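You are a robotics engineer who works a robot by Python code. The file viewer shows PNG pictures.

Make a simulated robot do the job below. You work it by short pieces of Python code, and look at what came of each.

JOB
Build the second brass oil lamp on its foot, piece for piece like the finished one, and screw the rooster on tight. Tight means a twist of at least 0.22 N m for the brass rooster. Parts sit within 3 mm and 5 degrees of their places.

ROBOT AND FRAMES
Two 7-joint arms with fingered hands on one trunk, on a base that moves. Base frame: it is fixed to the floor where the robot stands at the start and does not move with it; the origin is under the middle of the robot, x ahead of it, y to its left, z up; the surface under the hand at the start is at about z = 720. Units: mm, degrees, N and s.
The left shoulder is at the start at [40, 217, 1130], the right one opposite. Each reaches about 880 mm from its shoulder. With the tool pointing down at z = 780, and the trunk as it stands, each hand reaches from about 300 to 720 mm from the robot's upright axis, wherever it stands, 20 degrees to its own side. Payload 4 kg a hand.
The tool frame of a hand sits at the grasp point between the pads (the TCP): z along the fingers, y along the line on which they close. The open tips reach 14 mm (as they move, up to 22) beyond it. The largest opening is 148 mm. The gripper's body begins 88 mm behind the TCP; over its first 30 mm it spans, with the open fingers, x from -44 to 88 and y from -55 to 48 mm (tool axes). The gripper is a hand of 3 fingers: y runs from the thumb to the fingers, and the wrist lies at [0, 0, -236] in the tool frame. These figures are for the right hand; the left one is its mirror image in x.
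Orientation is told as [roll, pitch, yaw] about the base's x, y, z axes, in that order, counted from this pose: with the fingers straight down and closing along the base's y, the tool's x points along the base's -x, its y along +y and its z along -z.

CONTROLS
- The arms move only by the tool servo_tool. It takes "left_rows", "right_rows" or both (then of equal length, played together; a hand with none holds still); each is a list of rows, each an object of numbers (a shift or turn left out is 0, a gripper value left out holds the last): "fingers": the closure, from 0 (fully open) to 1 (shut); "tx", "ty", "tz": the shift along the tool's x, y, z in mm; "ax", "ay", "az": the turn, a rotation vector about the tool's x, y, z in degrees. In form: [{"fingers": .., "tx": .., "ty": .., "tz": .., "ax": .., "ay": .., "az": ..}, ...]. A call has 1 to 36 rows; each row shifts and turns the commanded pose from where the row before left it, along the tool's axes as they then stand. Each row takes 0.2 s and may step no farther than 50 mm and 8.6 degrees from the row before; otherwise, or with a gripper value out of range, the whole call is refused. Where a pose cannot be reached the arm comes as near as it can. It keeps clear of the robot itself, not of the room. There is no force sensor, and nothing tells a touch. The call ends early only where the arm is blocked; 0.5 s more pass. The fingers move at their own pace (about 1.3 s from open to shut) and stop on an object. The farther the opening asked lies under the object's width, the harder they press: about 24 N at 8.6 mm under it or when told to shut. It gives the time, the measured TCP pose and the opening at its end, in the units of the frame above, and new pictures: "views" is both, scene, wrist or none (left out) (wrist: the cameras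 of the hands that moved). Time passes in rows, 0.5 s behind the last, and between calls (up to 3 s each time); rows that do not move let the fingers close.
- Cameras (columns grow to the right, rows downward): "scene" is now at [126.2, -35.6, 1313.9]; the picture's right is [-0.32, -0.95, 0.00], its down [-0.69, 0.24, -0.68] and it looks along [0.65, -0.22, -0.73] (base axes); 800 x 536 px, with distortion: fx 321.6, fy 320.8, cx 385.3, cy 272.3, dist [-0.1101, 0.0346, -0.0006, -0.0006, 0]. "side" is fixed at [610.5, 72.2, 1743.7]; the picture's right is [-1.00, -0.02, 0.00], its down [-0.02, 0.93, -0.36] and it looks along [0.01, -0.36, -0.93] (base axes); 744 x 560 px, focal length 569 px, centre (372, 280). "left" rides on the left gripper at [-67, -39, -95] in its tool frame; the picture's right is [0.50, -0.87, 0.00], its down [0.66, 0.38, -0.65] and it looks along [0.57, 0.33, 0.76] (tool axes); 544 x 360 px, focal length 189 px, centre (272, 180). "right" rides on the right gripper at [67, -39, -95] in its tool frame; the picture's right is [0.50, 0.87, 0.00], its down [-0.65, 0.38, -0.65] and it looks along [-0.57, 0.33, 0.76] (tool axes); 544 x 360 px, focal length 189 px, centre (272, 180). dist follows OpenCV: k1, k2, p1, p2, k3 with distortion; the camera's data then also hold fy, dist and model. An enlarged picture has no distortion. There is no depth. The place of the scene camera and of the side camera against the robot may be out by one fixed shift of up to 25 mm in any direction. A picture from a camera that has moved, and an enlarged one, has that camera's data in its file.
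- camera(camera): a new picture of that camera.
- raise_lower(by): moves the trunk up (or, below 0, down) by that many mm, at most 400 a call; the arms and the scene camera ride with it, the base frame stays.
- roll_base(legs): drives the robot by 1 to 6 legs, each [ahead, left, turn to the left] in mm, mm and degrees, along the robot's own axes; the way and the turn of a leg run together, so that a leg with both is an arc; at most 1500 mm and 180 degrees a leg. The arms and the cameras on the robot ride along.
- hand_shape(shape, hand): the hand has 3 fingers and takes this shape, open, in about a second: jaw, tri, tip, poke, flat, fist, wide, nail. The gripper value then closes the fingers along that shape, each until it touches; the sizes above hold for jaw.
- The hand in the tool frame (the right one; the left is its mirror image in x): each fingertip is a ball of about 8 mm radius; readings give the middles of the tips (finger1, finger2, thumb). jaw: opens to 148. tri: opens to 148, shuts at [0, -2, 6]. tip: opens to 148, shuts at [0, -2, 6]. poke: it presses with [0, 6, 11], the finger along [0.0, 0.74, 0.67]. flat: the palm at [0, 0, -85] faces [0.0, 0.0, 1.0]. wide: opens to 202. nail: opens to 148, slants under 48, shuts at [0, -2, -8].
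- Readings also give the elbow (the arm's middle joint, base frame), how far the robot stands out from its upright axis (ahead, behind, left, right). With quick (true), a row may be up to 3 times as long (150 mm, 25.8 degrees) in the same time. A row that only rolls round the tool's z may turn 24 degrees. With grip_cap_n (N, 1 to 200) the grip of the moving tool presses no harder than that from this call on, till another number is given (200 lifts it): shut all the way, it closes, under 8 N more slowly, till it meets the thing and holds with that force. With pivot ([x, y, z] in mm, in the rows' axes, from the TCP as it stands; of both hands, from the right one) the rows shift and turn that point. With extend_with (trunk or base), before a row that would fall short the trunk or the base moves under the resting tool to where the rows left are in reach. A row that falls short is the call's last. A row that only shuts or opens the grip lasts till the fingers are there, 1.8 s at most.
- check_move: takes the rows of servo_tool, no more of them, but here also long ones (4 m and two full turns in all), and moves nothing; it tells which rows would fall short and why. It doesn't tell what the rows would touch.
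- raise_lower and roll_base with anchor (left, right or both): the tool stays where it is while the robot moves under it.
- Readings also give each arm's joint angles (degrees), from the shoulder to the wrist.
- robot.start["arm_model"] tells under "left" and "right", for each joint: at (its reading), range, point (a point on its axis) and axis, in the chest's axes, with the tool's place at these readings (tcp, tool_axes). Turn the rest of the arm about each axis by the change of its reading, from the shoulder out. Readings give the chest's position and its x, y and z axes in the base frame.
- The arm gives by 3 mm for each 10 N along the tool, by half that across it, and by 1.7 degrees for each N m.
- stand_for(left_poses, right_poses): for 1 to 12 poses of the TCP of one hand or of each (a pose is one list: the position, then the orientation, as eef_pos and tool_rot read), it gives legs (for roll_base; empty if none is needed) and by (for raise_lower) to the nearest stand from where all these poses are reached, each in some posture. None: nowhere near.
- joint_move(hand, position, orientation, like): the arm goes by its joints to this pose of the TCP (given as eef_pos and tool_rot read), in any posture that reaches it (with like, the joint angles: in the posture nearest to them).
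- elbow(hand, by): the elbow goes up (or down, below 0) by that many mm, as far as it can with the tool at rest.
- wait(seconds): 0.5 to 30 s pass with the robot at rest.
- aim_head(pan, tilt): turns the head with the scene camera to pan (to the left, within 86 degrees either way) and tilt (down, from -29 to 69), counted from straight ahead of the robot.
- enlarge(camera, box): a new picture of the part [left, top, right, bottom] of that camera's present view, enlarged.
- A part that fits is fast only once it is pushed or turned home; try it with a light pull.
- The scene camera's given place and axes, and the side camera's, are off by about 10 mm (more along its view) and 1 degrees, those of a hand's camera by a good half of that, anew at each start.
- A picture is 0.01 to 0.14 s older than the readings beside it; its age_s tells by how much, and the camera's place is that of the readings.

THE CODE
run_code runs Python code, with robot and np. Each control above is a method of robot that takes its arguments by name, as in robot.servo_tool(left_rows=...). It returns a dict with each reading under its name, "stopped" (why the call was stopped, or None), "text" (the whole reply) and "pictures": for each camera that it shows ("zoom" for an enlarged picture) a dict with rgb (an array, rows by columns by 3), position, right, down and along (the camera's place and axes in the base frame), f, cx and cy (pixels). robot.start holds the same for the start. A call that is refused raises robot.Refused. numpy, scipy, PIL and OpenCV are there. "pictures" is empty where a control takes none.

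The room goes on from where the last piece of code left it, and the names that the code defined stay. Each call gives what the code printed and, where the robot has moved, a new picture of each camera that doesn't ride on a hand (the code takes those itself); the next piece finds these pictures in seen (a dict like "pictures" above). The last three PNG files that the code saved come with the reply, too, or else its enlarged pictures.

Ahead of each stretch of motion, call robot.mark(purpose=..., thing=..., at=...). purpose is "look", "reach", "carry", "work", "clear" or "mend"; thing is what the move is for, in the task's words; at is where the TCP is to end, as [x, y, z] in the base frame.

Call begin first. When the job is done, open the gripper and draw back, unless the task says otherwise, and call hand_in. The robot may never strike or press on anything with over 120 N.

Request:
begin()

```text
The code runs in /workdir/runs/start0.
time: 0.0
left_eef_pos: [566.6, 103.7, 1005.3]
left_tool_rot: [-0.1, 0.2, 0.0]
left_opening: 147.7
left_shape: jaw
left_fingertips: [[-71.1, 41.5, 5.9], [71.2, 41.3, 6.3], [-0.4, -82.5, 6.1]]
left_joint angles: [106.6, 20.3, -98.6, 76.2, -110.4, 111.0, -71.1]
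left_elbow: [377.8, 317.2, 1226.2]
right_eef_pos: [376.8, -250.5, 1035.5]
right_tool_rot: [0.0, 0.1, 0.1]
right_opening: 147.7
right_shape: jaw
right_fingertips: [[70.9, 41.5, 6.0], [-71.4, 41.3, 5.6], [-0.3, -82.1, 5.4]]
right_joint angles: [97.9, 53.3, -70.3, 124.0, -124.1, 139.1, 111.4]
right_elbow: [276.2, -493.0, 1172.2]
trunk travel left (down, up): [-300.0, 206.0]
robot x, y, heading: [-0.2, 1.1, 0.2]
stands out: [661.0, 276.0, 387.0, 565.0]
chest position: [4.6, -1.5, 1132.2]
chest axes: [[1.0, 0.0, -0.0034], [0.0, 1.0, 0.0006], [0.0034, -0.0006, 1.0]]
head pan, tilt: [-18.9, 46.6]
at 0 s; pictures: scene, side
```

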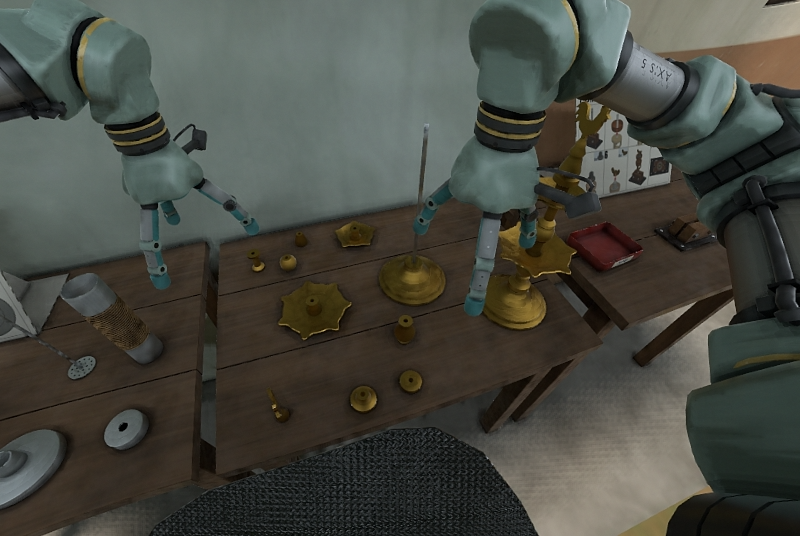

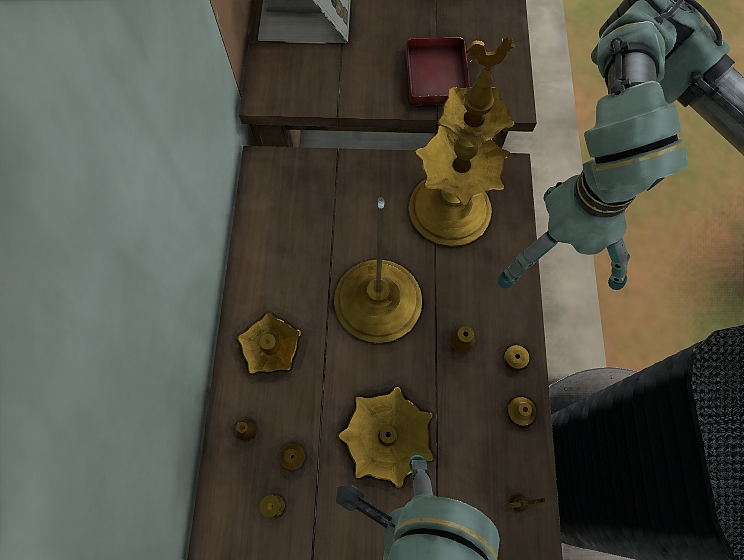

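```python
print(robot.start.keys())
print(robot.start['arm_model'])
from PIL import Image
def sv(p,name):
    Image.fromarray(p['rgb']).save(name)
r=robot.enlarge(camera='scene',box=[470,80,650,340]); print(r['text']); z1=r['pictures']['zoom']; sv(z1,'a.png')
print({k:v for k,v in z1.items() if k!='rgb'}, z1['rgb'].shape)
r=robot.enlarge(camera='side',box=[390,20,550,260]); z2=r['pictures']['zoom']; sv(z2,'b.png')
r=robot.enlarge(camera='scene',box=[230,200,460,440]); z3=r['pictures']['zoom']; sv(z3,'c.png')
```

```text
dict_keys(['stopped', 'text', 'time', 'left_eef_pos', 'left_tool_rot', 'left_opening', 'left_shape', 'left_fingertips', 'left_joint angles', 'left_elbow', 'right_eef_pos', 'right_tool_rot', 'right_opening', 'right_shape', 'right_fingertips', 'right_joint angles', 'right_elbow', 'trunk travel left (down, up)', 'robot x, y, heading', 'stands out', 'chest position', 'chest axes', 'head pan, tilt', 'pictures', 'arm_model'])
{'left': {'at': [106.62, 20.29, -98.56, 76.22, -110.44, 111.04, -71.11], 'range': [[-66.0, 170.0], [-23.0, 147.0], [-147.0, 147.0], [2.0, 144.0], [-164.0, 164.0], [-164.0, 164.0], [-172.0, 172.0]], 'point': [[36.2, 147.1, -2.3], [36.2, 217.2, -2.4], [134.5, 255.2, 27.3], [375.2, 316.1, 95.4], [449.9, 260.1, 105.6], [558.4, 105.6, 110.0], [558.7, 105.5, 55.0]], 'axis': [[0.0, -1.0, 0.0006], [-0.2892, 0.0006, 0.9573], [-0.8978, -0.347, -0.2711], [0.2366, 0.139, -0.9616], [-0.5745, 0.8181, -0.0231], [0.2768, 0.8199, 0.5011], [-0.0059, 0.0009, 1.0]], 'slides': [False, False, False, False, False, False, False], 'tcp': [559.8, 105.4, -125.7], 'tool_axes': [[-1.0, -0.0007, -0.0059], [-0.0007, 1.0, -0.0009], [0.0059, -0.0009, -1.0]]}, 'right': {'at': [97.86, 53.32, -70.26, 124.04, -124.14, 139.06, 111.38], 'range': [[-66.0, 170.0], [-23.0, 147.0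], [-147.0, 147.0], [2.0, 144.0], [-164.0, 164.0], [-164.0, 164.0], [-172.0, 172.0]], 'point': [[36.2, -145.8, -2.1], [36.2, -215.9, -2.1], [101.0, -303.8, 7.1], [273.2, -491.9, 41.9], [321.9, -421.1, 79.6], [368.9, -248.2, 139.5], [369.2, -248.3, 84.5]], 'axis': [[0.0, -1.0, 0.0006], [0.1401, -0.0006, -0.9901], [0.5914, -0.802, 0.0841], [-0.4001, -0.2012, 0.8941], [0.2491, 0.915, 0.3174], [-0.3131, 0.8061, -0.5022], [0.0057, -0.0003, -1.0]], 'slides': [False, False, False, False, False, False, False], 'tcp': [370.3, -248.3, -96.2], 'tool_axes': [[-1.0, -0.0004, -0.0057], [-0.0004, 1.0, -0.0003], [0.0057, -0.0003, -1.0]]}}
1.90 times; it has an f, cx and cy of its own
{'position': array([ 126.2,  -35.6, 1313.9]), 'right': array([-3.24e-01, -9.46e-01,  6.00e-04]), 'down': array([-0.6902,  0.236 , -0.6841]), 'along': array([ 0.647 , -0.222 , -0.7294]), 'f': 610.7, 'cx': 44.1, 'cy': 398.8, 'age_s': 0.051} (538, 800, 3)
at 0 s; pictures: a.png, b.png, c.png
```

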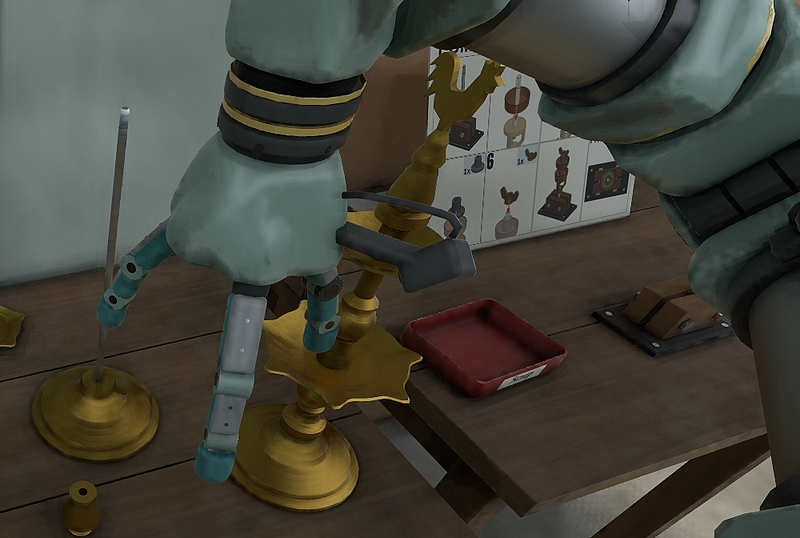

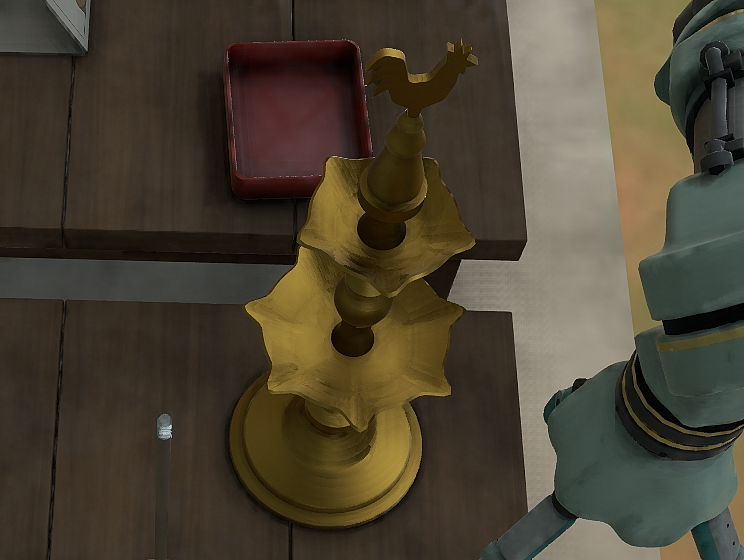

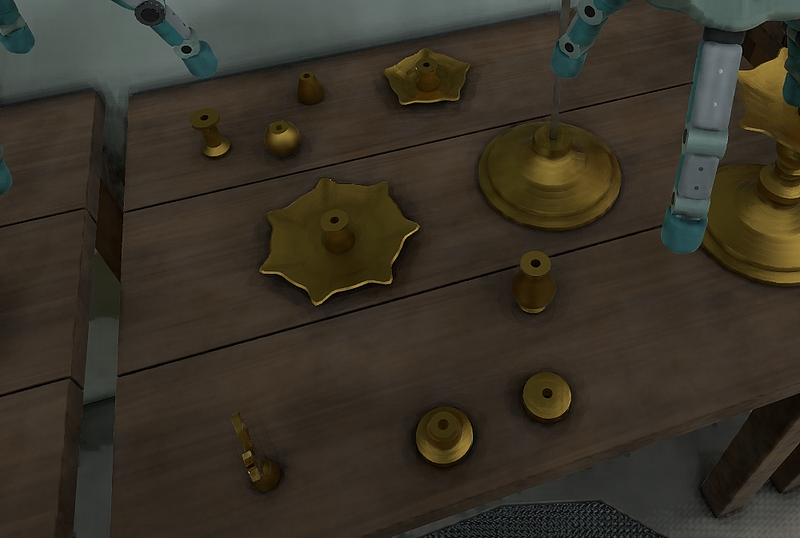

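```python
Z={}
def zoom(cam,box,name):
    r=robot.enlarge(camera=cam,box=box); p=r['pictures']['zoom']; sv(p,name+'.png'); Z[name]=p; print(name,r['text'][:60],p['f'],p['cx'],p['cy']); return p
zoom('scene',[235,215,335,282],'s1')
zoom('scene',[330,305,460,425],'s2')
zoom('scene',[480,220,600,335],'s3')
```

```text
s1 7.71 times; it has an f, cx and cy of its own 2479.5 1188.6 457.1
s2 4.29 times; it has an f, cx and cy of its own 1381.0 356.2 -141.1
s3 4.43 times; it has an f, cx and cy of its own 1425.7 -313.3 243.7
at 0 s; pictures: s1.png, s2.png, s3.png
```

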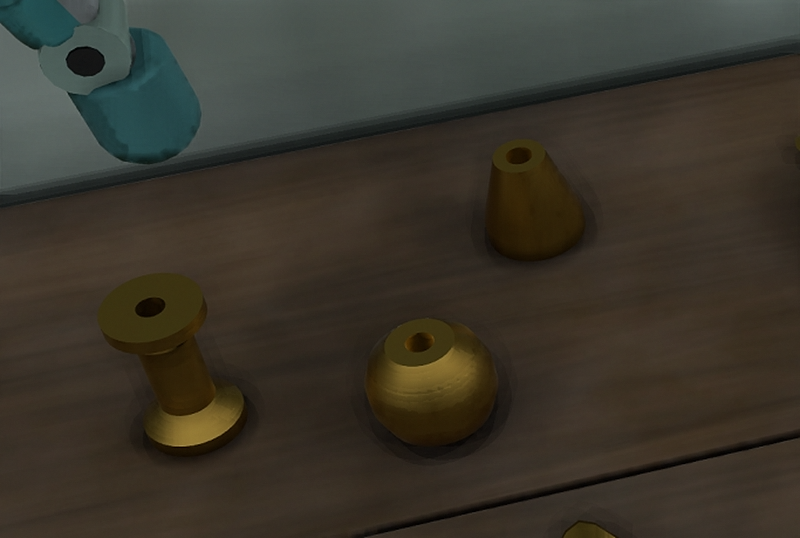

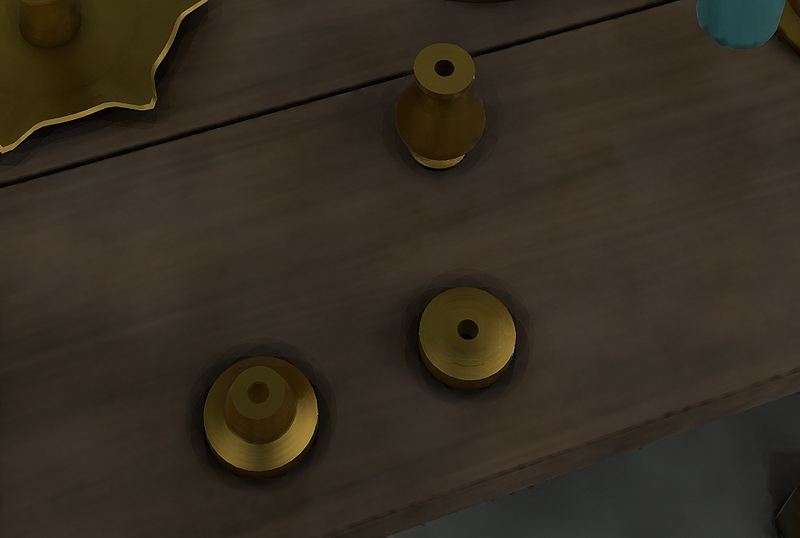

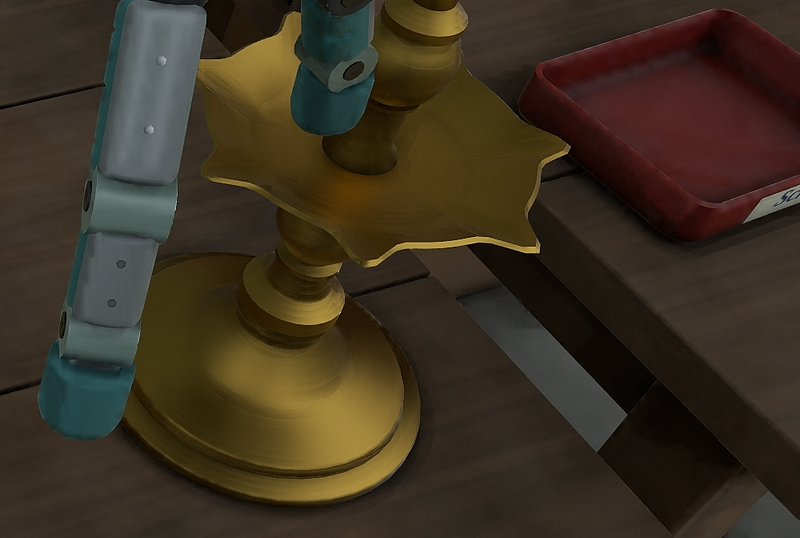

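```python
zoom('side',[215,400,345,530],'d1')
zoom('side',[435,315,565,435],'d2')
zoom('side',[470,455,570,540],'d3')
```

```text
d1 4.31 times; it has an f, cx and cy of its own 2449.1 768.3 -516.9
d2 4.67 times; it has an f, cx and cy of its own 2653.2 -225.3 -163.3
d3 6.59 times; it has an f, cx and cy of its own 3745.7 -603.1 -1152.9
at 0 s; pictures: d1.png, d2.png, d3.png
```

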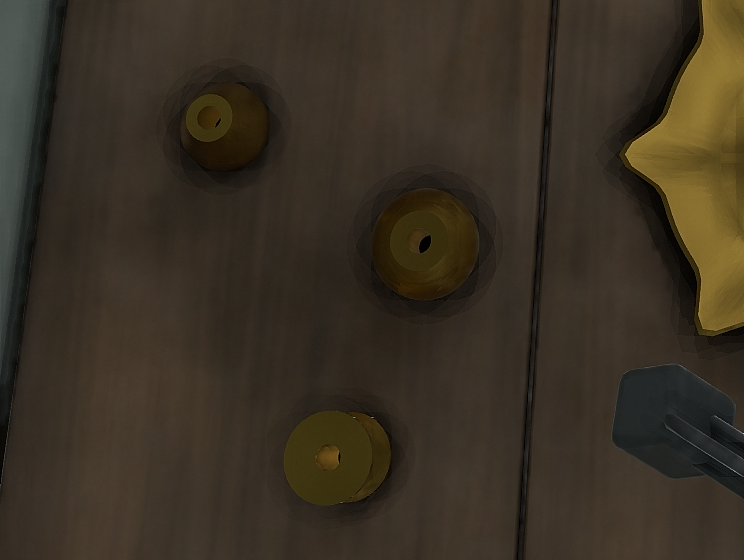

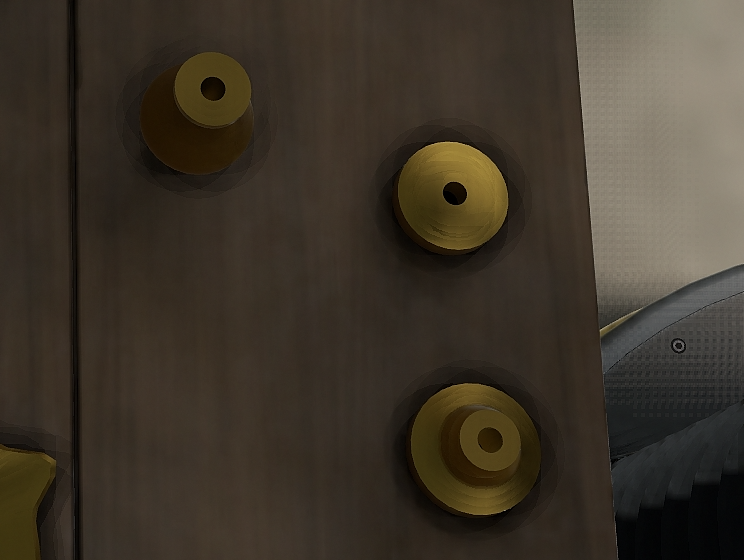

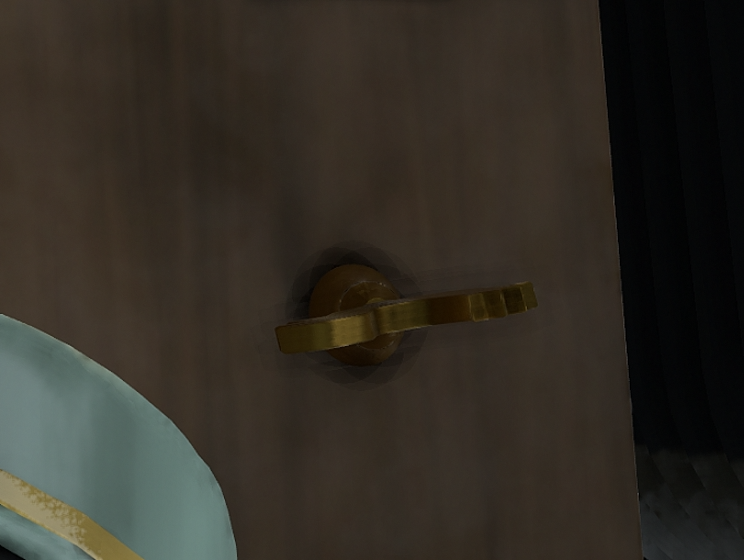

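```python
r=robot.camera(camera='right'); pr=r['pictures']['right']; sv(pr,'r.png'); print({k:v for k,v in pr.items() if k!='rgb'})
r=robot.camera(camera='left'); pl=r['pictures']['left']; sv(pl,'l.png'); print({k:v for k,v in pl.items() if k!='rgb'})
zoom('scene',[520,90,630,250],'s4')
print({k:v for k,v in robot.start['pictures']['scene'].items() if k!='rgb'})
print({k:v for k,v in robot.start['pictures']['side'].items() if k!='rgb'})
```

```text
{'position': array([ 310. , -288.2, 1129. ]), 'right': array([-0.4996,  0.8662,  0.0019]), 'down': array([0.6559, 0.3769, 0.654 ]), 'along': array([ 0.5658,  0.328 , -0.7565]), 'f': 189.4, 'cx': 272.0, 'cy': 180.0, 'age_s': 0.031}
{'position': array([ 633.6,   63.6, 1099.6]), 'right': array([-4.994e-01, -8.664e-01, -1.000e-04]), 'down': array([-0.6549,  0.3775,  0.6547]), 'along': array([-0.5672,  0.327 , -0.7559]), 'f': 189.4, 'cx': 272.0, 'cy': 180.0, 'age_s': 0.031}
s4 3.07 times; it has an f, cx and cy of its own 986.6 -218.5 607.4
{'position': array([ 126.2,  -35.6, 1313.9]), 'right': array([-3.24e-01, -9.46e-01,  6.00e-04]), 'down': array([-0.6902,  0.236 , -0.6841]), 'along': array([ 0.647 , -0.222 , -0.7294]), 'f': 321.6, 'cx': 385.3, 'cy': 272.3, 'fy': 320.8, 'dist': array([-0.1101,  0.0346, -0.0006, -0.0006,  0.    ]), 'model': 'radial', 'age_s': 0.051}
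{'position': array([ 610.5,   72.2, 1743.7]), 'right': array([-0.9999, -0.0162,  0.    ]), 'down': array([-0.0151,  0.9325, -0.3609]), 'along': array([ 0.0058, -0.3609, -0.9326]), 'f': 568.6, 'cx': 372.0, 'cy': 280.0, 'age_s': 0.037}
at 0 s; pictures: r.png, l.png, s4.png
```

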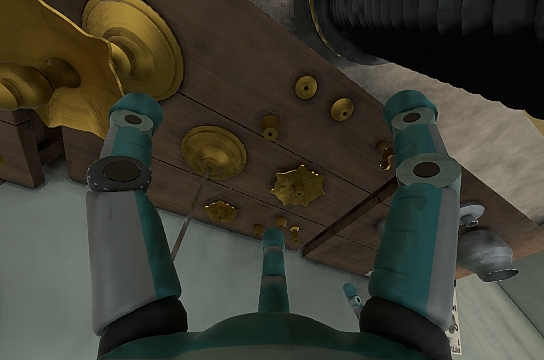

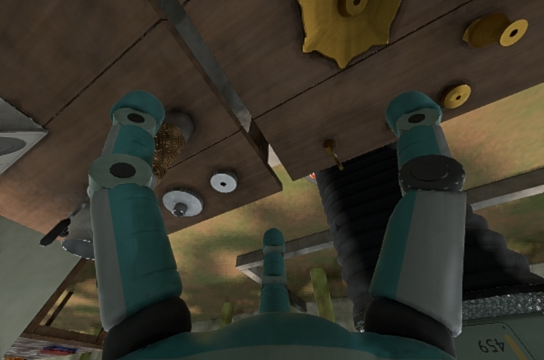

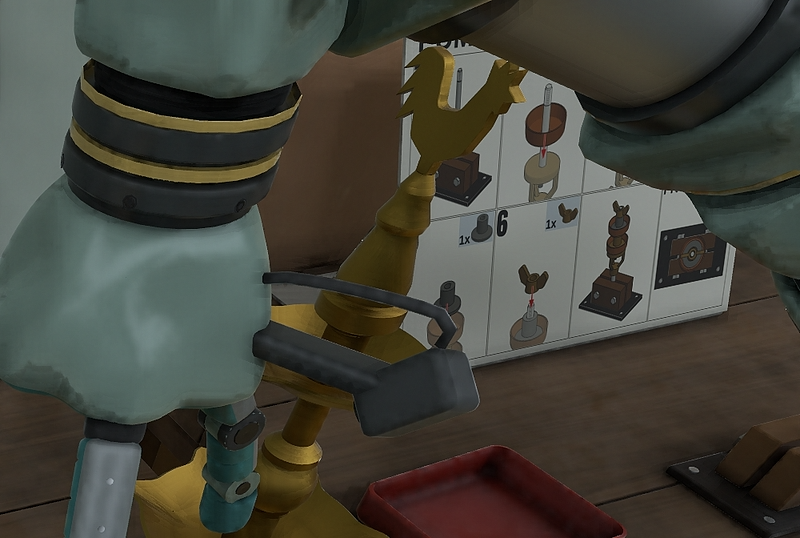

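```python
import cv2
def ray(p,u,v):
    if 'dist' in p:
        K=np.array([[p['f'],0,p['cx']],[0,p.get('fy',p['f']),p['cy']],[0,0,1]])
        x,y=cv2.undistortPoints(np.array([[[u,v]]],float),K,np.array(p['dist']))[0,0]
    else:
        x=(u-p['cx'])/p['f']; y=(v-p['cy'])/p['f']
    d=p['right']*x+p['down']*y+p['along']; return np.array(p['position'],float),d/np.linalg.norm(d)
def proj(p,X):
    X=np.atleast_2d(X)-p['position']; c=np.stack([X@p['right'],X@p['down'],X@p['along']],1)
    if 'dist' in p:
        K=np.array([[p['f'],0,p['cx']],[0,p.get('fy',p['f']),p['cy']],[0,0,1]])
        return cv2.projectPoints(c,np.zeros(3),np.zeros(3),K,np.array(p['dist']))[0][:,0]
    return np.stack([p['f']*c[:,0]/c[:,2]+p['cx'],p['f']*c[:,1]/c[:,2]+p['cy']],1)
def onz(p,u,v,z):
    o,d=ray(p,u,v); return o+d*(z-o[2])/d[2]
def tri(*obs):
    A=np.zeros((3,3));b=np.zeros(3);R=[]
    for p,u,v in obs:
        o,d=ray(p,u,v); M=np.eye(3)-np.outer(d,d); A+=M;b+=M@o;R.append((o,M))
    X=np.linalg.solve(A,b); return X.round(1),[round(float(np.linalg.norm(M@(X-o))),1) for o,M in R]
for n,a,b in [('cone',('s1',518,156),('d1',209,117)),('ball',('s1',419,342),('d1',419,241)),('spool',('s1',150,307),('d1',328,457)),
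  ('vase',('s2',444,68),('d2',213,89)),('disc',('s2',467,329),('d2',454,193)),('hat',('s2',258,392),('d2',490,440))]:
    print(n,tri((Z[a[0]],a[1],a[2]),(Z[b[0]],b[1],b[2])))
zoom('scene',[360,110,480,310],'s5')
zoom('side',[320,185,440,355],'d4')
zoom('scene',[270,215,390,345],'s6')
```

```text
cone (array([831.1, -35.1, 758. ]), [4.0, 4.0])
ball (array([745.3,   9.4, 760.4]), [3.2, 3.2])
spool (array([771.4,  86.6, 775.9]), [2.9, 2.9])
vase (array([ 452.7, -193.7,  793.8]), [4.0, 4.0])
disc (array([ 354.3, -167.7,  746.6]), [3.7, 3.7])
hat (array([351.4, -73.6, 760.7]), [2.6, 2.6])
s5 2.60 times; it has an f, cx and cy of its own 835.7 306.0 438.0
d4 3.29 times; it has an f, cx and cy of its own 1872.9 345.6 312.9
s6 4.05 times; it has an f, cx and cy of its own 1303.2 628.5 236.4
at 0 s; pictures: s5.png, d4.png, s6.png
```

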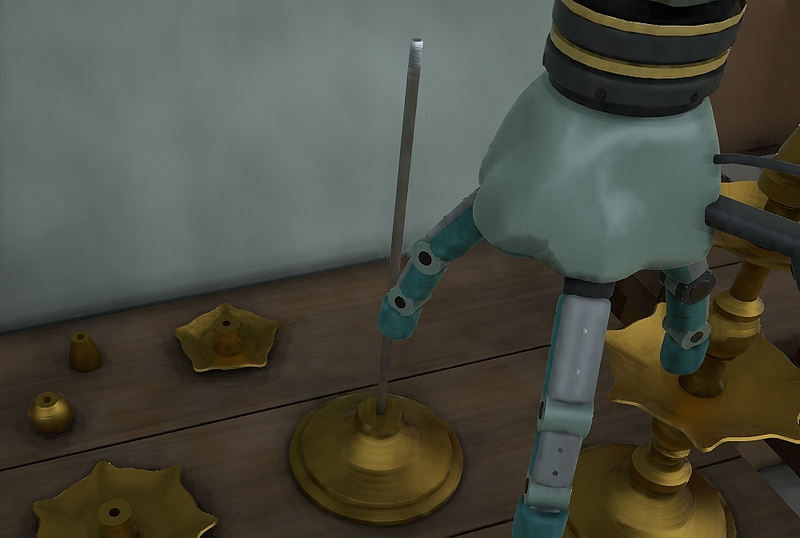

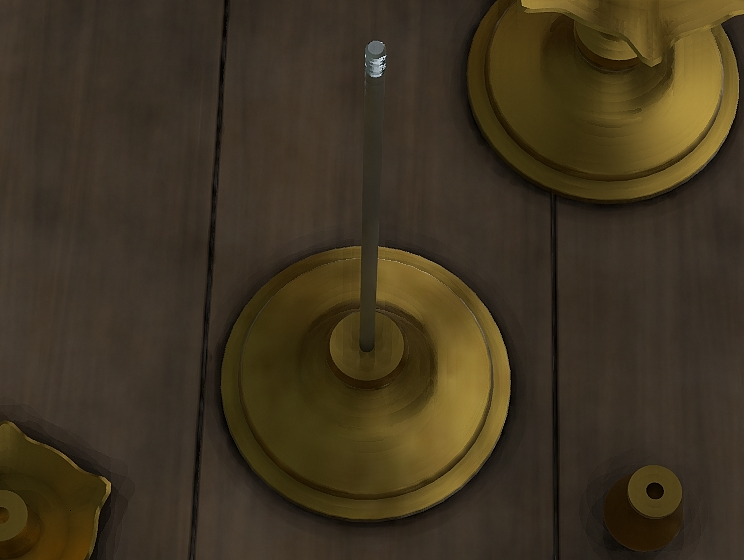

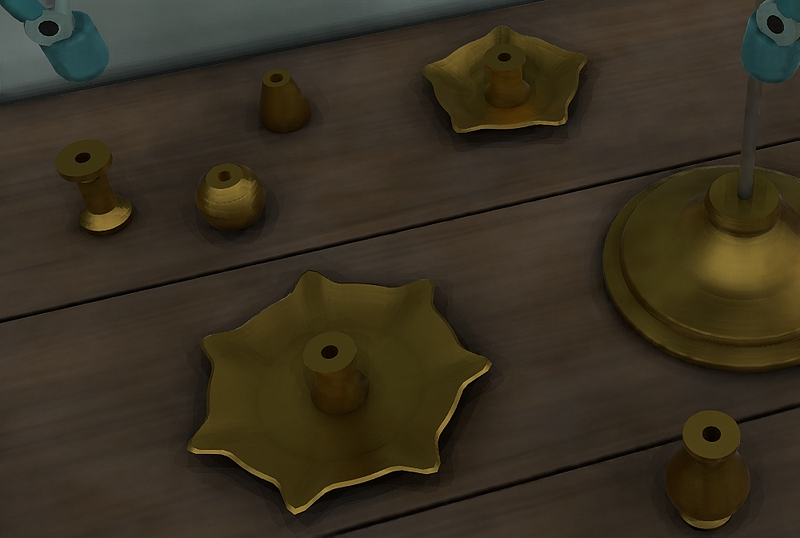

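```python
print('rodtop',tri((Z['s5'],417,40),(Z['d4'],376,48)))
print('rodbase',tri((Z['s5'],381,411),(Z['d4'],367,346)))
zoom('side',[225,300,445,500],'d5')
zoom('side',[440,30,530,140],'d6')
zoom('side',[410,110,510,240],'d7')
```

```text
rodtop (array([ 605.7, -277.2, 1108.5]), [5.3, 5.3])
rodbase (array([ 604.8, -274.8,  786.2]), [4.2, 4.2])
d5 2.80 times; it has an f, cx and cy of its own 1591.9 475.6 -56.0
d6 5.09 times; it has an f, cx and cy of its own 2894.4 -203.3 1272.7
d7 4.31 times; it has an f, cx and cy of its own 2449.1 -7.1 732.3
at 0 s; pictures: d5.png, d6.png, d7.png
```

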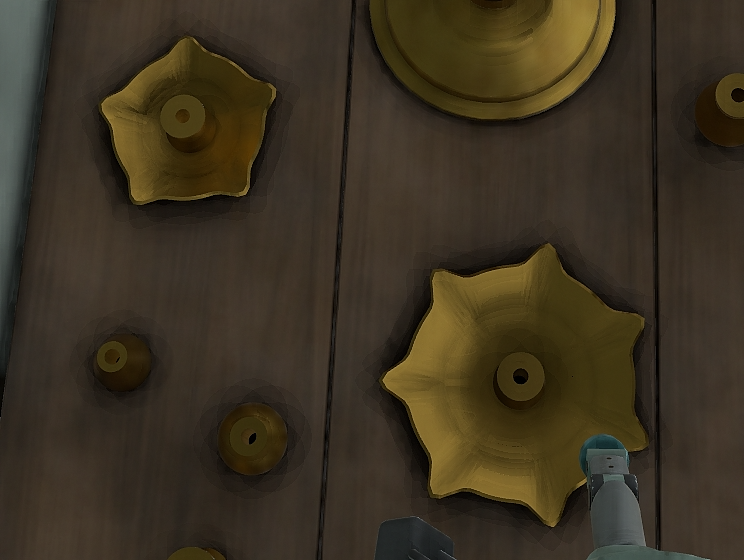

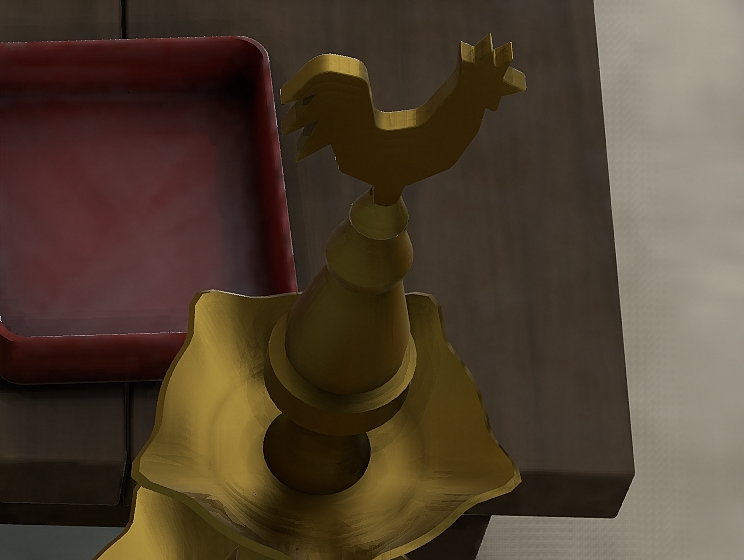

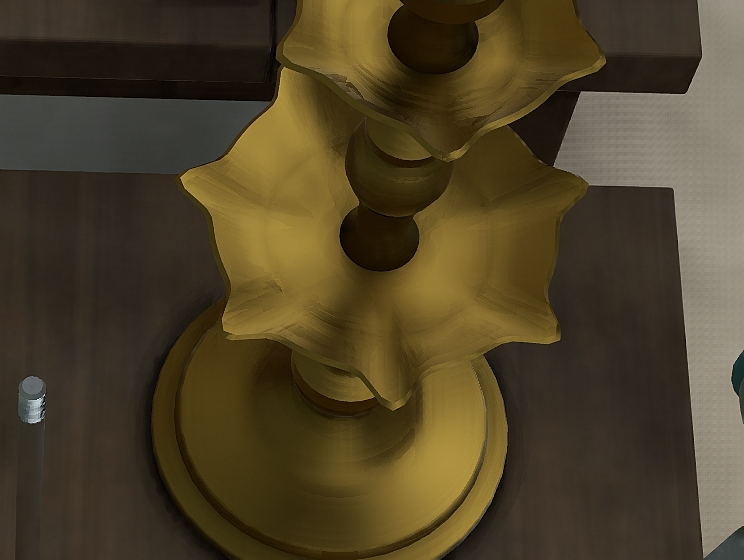

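```python
from scipy.spatial.transform import Rotation as Rot
R0=np.diag([-1.,1,-1])
def rotm(rpy): return Rot.from_euler('xyz',rpy,degrees=True).as_matrix()@R0
def rpy(R): return Rot.from_matrix(R@R0.T).as_euler('xyz',degrees=True)
def tips(r,h): return np.array(r[h+'_eef_pos'])+np.array(r[h+'_fingertips'])@rotm(r[h+'_tool_rot']).T
st=robot.start
print(tips(st,'right'),tips(st,'left'))
def draw(p,pts,name,rad=None,col=(255,0,0),img=None):
    im=p['rgb'].copy() if img is None else img
    for X in np.atleast_2d(pts):
        uv=proj(p,X)[0]; d=(X-p['position'])@p['along']
        if d<=0 or np.abs(uv).max()>5000: continue
        cv2.circle(im,(int(uv[0]*16),int(uv[1]*16)),int(16*(2 if rad is None else rad*p['f']/d)),col,1,cv2.LINE_AA,4)
    if name: Image.fromarray(im).save(name)
    return im
T=np.vstack([tips(st,'right'),tips(st,'left')])
zoom('scene',[400,170,560,330],'c1'); draw(Z['c1'],T,'c1.png',8)
zoom('scene',[130,170,280,300],'c2'); draw(Z['c2'],T,'c2.png',8)
zoom('side',[485,200,645,310],'c3'); draw(Z['c3'],T,'c3.png',8)
```

```text
[[ 305.81731289 -209.12382508 1029.62375292]
 [ 448.11792662 -209.07546371 1029.77539208]
 [ 377.23386579 -332.59936781 1030.09948463]] [[637.67871919 145.18963935 999.07942893]
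 [495.37819109 144.98894153 999.17650074]
 [566.97920724  21.18947915 999.34263891]]
c1 3.22 times; it has an f, cx and cy of its own 1036.2 82.5 344.2
c2 3.86 times; it has an f, cx and cy of its own 1240.2 1132.5 422.9
c3 4.65 times; it has an f, cx and cy of its own 2643.8 -525.5 396.2
at 0 s; pictures: c1.png, c2.png, c3.png
```

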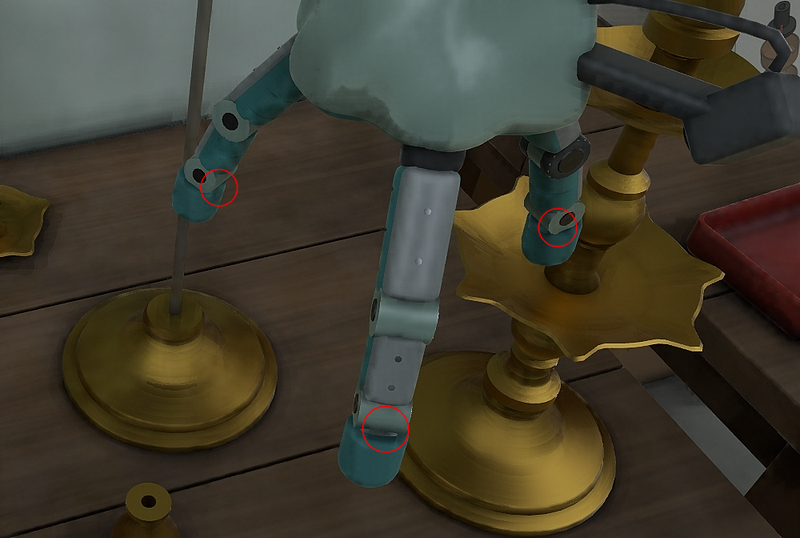

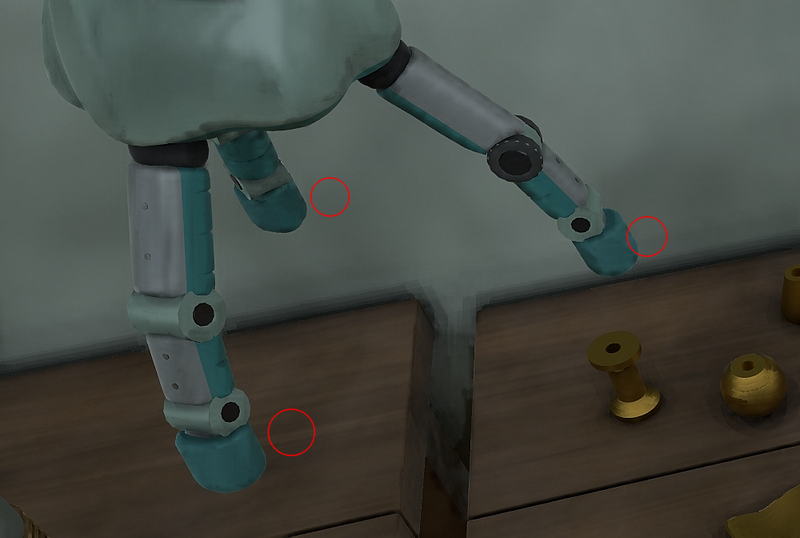

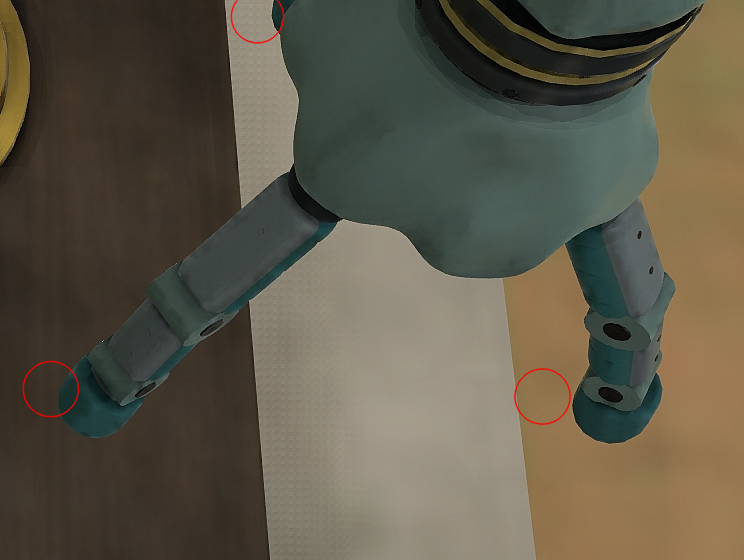

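```python
zoom('right',[240,65,400,175],'r1')
zoom('right',[165,120,335,255],'r2')
zoom('left',[300,0,544,180],'l1')
```

```text
r1 3.27 times; it has an f, cx and cy of its own 619.8 114.9 376.4
r2 2.67 times; it has an f, cx and cy of its own 505.0 330.7 160.0
l1 2.00 times; it has an f, cx and cy of its own 378.8 0.0 360.0
at 0 s; pictures: r1.png, r2.png, l1.png
```

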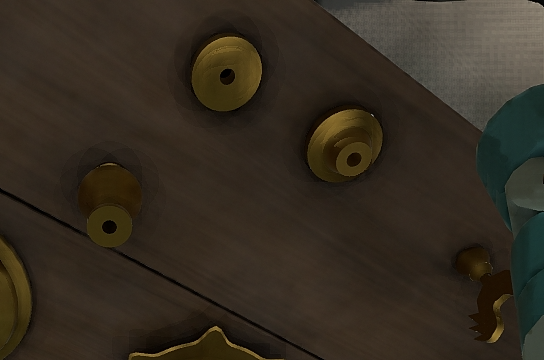

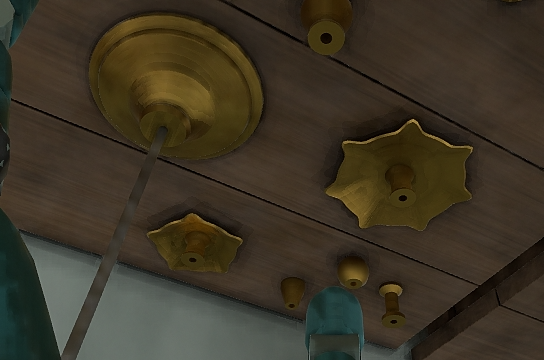

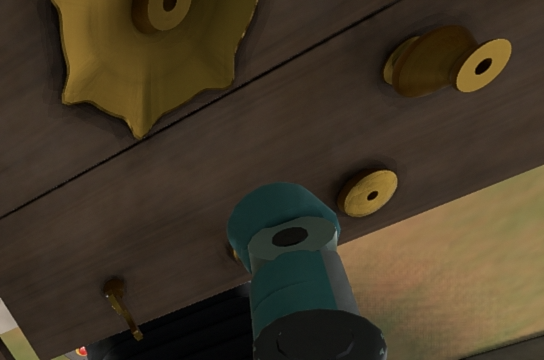

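```python
zoom('right',[0,0,210,140],'r3')
zoom('right',[80,60,470,300],'r4'); draw(Z['r4'],tips(st,'right'),'r4.png',8)
zoom('left',[80,60,470,300],'l4'); draw(Z['l4'],tips(st,'left'),'l4.png',8)
```

```text
r3 2.57 times; it has an f, cx and cy of its own 487.0 699.4 462.9
r4 1.39 times; it has an f, cx and cy of its own 264.2 267.8 180.0
l4 1.39 times; it has an f, cx and cy of its own 264.2 267.8 180.0
at 0 s; pictures: r3.png, r4.png, l4.png
```

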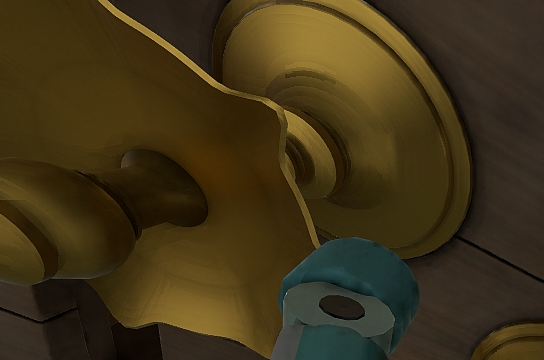

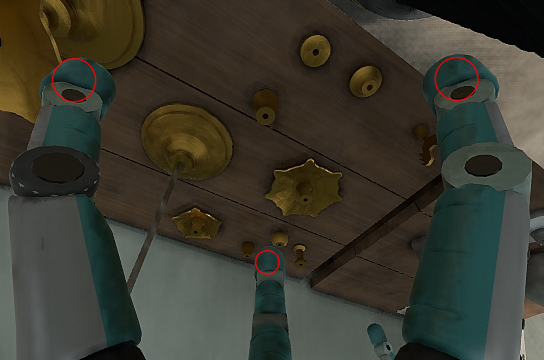

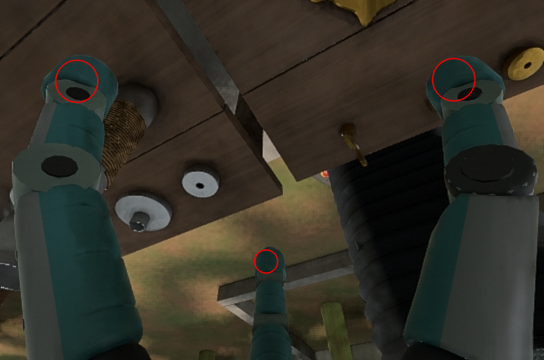

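```python
from scipy.optimize import least_squares
CAM={}  # picture name -> camera name
for k in Z: CAM[k]={'s':'scene','d':'side','r':'right','l':'left'}.get(k[0])
CAM.update(c1='scene',c2='scene',c3='side')
COR={c:np.zeros(6) for c in ['scene','side','right','left']}
def cor(p,c,C=None):
    x=(COR if C is None else C)[c]
    A=np.stack([p['right'],p['down'],p['along']],1)
    u,_,vt=np.linalg.svd(A); A=u@vt
    q=dict(p); q['position']=p['position']+A@x[:3]; B=A@Rot.from_rotvec(np.radians(x[3:])).as_matrix()
    q['right'],q['down'],q['along']=B.T; return q
OBS={'cone':[('s1',518,156),('d1',209,117),('r2',291,305)],'ball':[('s1',419,342),('d1',419,241)],
'spool':[('s1',150,307),('d1',328,457),('r2',393,321)],'vase':[('s2',444,68),('d2',213,89),('r1',109,227),('l1',483,66)],
'disc':[('s2',467,329),('d2',454,193),('r1',227,76),('l1',372,195)],'hat':[('s2',258,392),('d2',490,440),('r1',354,159)],
'big':[('s6',330,352),('d5',520,376),('r2',403,198),('l1',170,2)],'small':[('s6',504,57),('d5',182,115),('r2',193,260)],
'rodtop':[('s5',417,40),('d4',376,48)],'rodbase':[('s5',381,411),('d4',367,346),('r2',163,130)]}
tr,tl=tips(st,'right'),tips(st,'left')
KN=[(tr[1],'c1',197,200,2),(tr[0],'c1',369,458,2),(tr[2],'c1',549,242,2),(tl[1],'c2',222,457,2),(tl[0],'c2',277,205,2),(tl[2],'c2',610,249,2),
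(tr[1],'c3',98,402,2),(tr[0],'c3',616,405,2),(tl[2],'d5',603,457,2),
(tr[2],'r4',77,85,2),(tr[0],'r4',455,85,2),(tr[1],'r4',270,262,2),(tl[2],'l4',463,85,2),(tl[1],'l4',80,83,2),(tl[0],'l4',270,262,2)]
def ba(extra=None):
    names=list(OBS); cams=list(COR)
    x0=np.concatenate([COR[c] for c in cams]+[tri(*[(cor(Z[k],CAM[k]),u,v) for k,u,v in OBS[n]])[0] for n in names])
    def f(x):
        C={c:x[6*i:6*i+6] for i,c in enumerate(cams)}; P={n:x[24+3*i:27+3*i] for i,n in enumerate(names)}; out=[]
        cc={}
        def g(k):
            if k not in cc: cc[k]=cor(Z[k],CAM[k],C)
            return cc[k]
        for c in cams:
            out+=list(C[c]/(np.array([15,15,18,1,1,1]) if c in('scene','side') else np.array([4,4,5,.6,.6,.6])))
        for n in names:
            for k,u,v in OBS[n]:
                q=g(k); d=(P[n]-q['position'])@q['along']; s=np.hypot(1.0,0.4*q['f']/d)
                out+=list((proj(q,P[n])[0]-[u,v])/s)
        for X,k,u,v,s in KN:
            q=g(k); d=(X-q['position'])@q['along']; out+=list((proj(q,X)[0]-[u,v])*d/q['f']/s)
        out+=list((P['rodtop']-P['rodbase'])[:2]/0.4)
        if extra: out+=extra(C,P,g)
        return np.array(out)
    s=least_squares(f,x0,loss='soft_l1'); x=s.x
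    cov=np.linalg.inv(s.jac.T@s.jac); sd=np.sqrt(np.diag(cov))
    for i,c in enumerate(cams): COR[c]=x[6*i:6*i+6]; print(c,COR[c].round(2))
    P={n:x[24+3*i:27+3*i] for i,n in enumerate(names)}
    for i,n in enumerate(names): print(n,P[n].round(1),sd[24+3*i:27+3*i].round(1))
    print('cost',s.cost,len(s.fun),'max',np.abs(s.fun).max().round(2),np.argmax(np.abs(s.fun))); return P
P=ba()
```

```text
scene [ 7.97 -9.85 16.23 -0.28  0.24 -0.12]
side [-7.13 -0.41 27.94  0.08 -0.11 -0.2 ]
right [-0.88 -1.3  -2.81 -0.02 -0.18 -0.04]
left [-3.84 -2.02  4.    0.45  0.91  0.08]
cone [835.3 -47.3 753.4] [3.4 1.8 4.3]
ball [751.1  -3.5 755.8] [3.  1.6 3.8]
spool [776.3  72.5 771.6] [3.3 1.8 3.8]
vase [ 464.3 -205.1  785.3] [1.3 1.1 2.7]
disc [ 366.8 -180.5  735.6] [1.3 1.2 3.2]
hat [364.1 -86.6 749.6] [1.3 1.2 2.9]
big [593.8 -40.3 759.9] [2.  1.2 3.2]
small [ 806.  -193.5  755.8] [3.2 2.  4.3]
rodtop [ 613.7 -284.1 1101.3] [1.9 1.6 1.6]
rodbase [ 613.7 -284.   780.2] [1.9 1.6 3.3]
cost 199.11011755324682 118 max 62.54 112
at 0 s; pictures: none, as the robot has not moved
```

```python
KN[-2]=(tl[0],'l4',80,83,2); KN[-1]=(tl[1],'l4',270,262,2)
P=ba()
def G(k): return cor(Z[k],CAM[k])
```

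```text
scene [  7.39 -10.03  15.58  -0.31   0.29  -0.06]
side [-8.34 -0.47 25.9   0.09 -0.08 -0.13]
right [-0.77 -1.18 -2.94  0.02 -0.25  0.03]
left [-4.09 -0.55 -0.28  0.32  0.54 -0.12]
cone [837.  -47.5 752. ] [2.8 1.7 4.1]
ball [752.6  -3.4 754.5] [2.4 1.5 3.5]
spool [778.   72.8 770.3] [2.6 1.7 3.5]
vase [ 464.6 -205.2  784.6] [1.2 1.1 2.5]
disc [ 366.8 -180.3  734.6] [1.3 1.2 3. ]
hat [364.2 -86.2 748.7] [1.2 1.2 2.7]
big [595.  -40.1 758.4] [1.6 1.2 2.8]
small [ 807.5 -194.1  754.5] [2.6 1.8 4.1]
rodtop [ 614.4 -284.6 1101.1] [1.7 1.4 1.6]
rodbase [ 614.4 -284.6  779.1] [1.7 1.4 3.1]
cost 9.365632389657797 118 max 1.44 8
at 0 s; pictures: none, as the robot has not moved
```

```python
def zat(cam,X,half,name,ref=None):
    # enlarge around a 3D point; half = half height in mm
    p=cor(robot.camera(camera=cam)['pictures'][cam],cam) if ref is None else ref
    uv=proj(p,X)[0]; d=(np.array(X)-p['position'])@p['along']; h=half*p['f']/d; H,W=p['rgb'].shape[:2]; w=h*W/H
    box=[max(0,uv[0]-w),max(0,uv[1]-h),min(W,uv[0]+w),min(H,uv[1]+h)]
    r=robot.enlarge(camera=cam,box=[float(round(b,1)) for b in box]); Z[name]=r['pictures']['zoom']; CAM[name]=cam; return G(name)
def bright(im,g=0.6): return (255*(im/255.)**g).astype(np.uint8)
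def rings(p,c,prof,im,col=(255,0,0),R=np.eye(3)):
    a=np.linspace(0,2*np.pi,73)
    for z,r in prof:
        X=np.array(c)+np.stack([r*np.cos(a),r*np.sin(a),z+0*a],1)@R.T
        uv=proj(p,X); cv2.polylines(im,[(uv*16).astype(np.int32)],False,col,1,cv2.LINE_AA,4)
    return im
def save(im,n): Image.fromarray(im).save(n)
def tile(ims,n,cols=2,w=None):
    H=max(i.shape[0] for i in ims);W=max(i.shape[1] for i in ims); rows=(len(ims)+cols-1)//cols
    o=np.zeros((H*rows,W*cols,3),np.uint8)
    for k,i in enumerate(ims): o[k//cols*H:k//cols*H+i.shape[0],k%cols*W:k%cols*W+i.shape[1]]=i
    save(o,n)
ims=[]
for n in ['disc','vase','hat','big']:
    c=P[n].copy(); c[2]=(c[2]+718)/2
    q=zat('scene',c,45,'p_'+n); ims.append(bright(q['rgb']))
tile(ims,'t1.png')
ims=[]
for n in ['ball','spool','cone','small']:
    c=P[n].copy(); c[2]=(c[2]+718)/2
    q=zat('scene',c,45,'p_'+n); ims.append(bright(q['rgb']))
tile(ims,'t2.png')
ims=[]
for n in ['disc','vase']:
    c=P[n].copy(); c[2]=(c[2]+718)/2
    q=zat('left',c,50,'pl_'+n); ims.append(bright(q['rgb']))
q=zat('scene',[385,90,750],60,'p_roo'); ims.append(bright(q['rgb']))
q=zat('scene',P['rodtop'],25,'p_rod'); ims.append(bright(q['rgb']))
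tile(ims,'t3.png')
```

```text
at 0 s; pictures: t1.png, t2.png, t3.png
```

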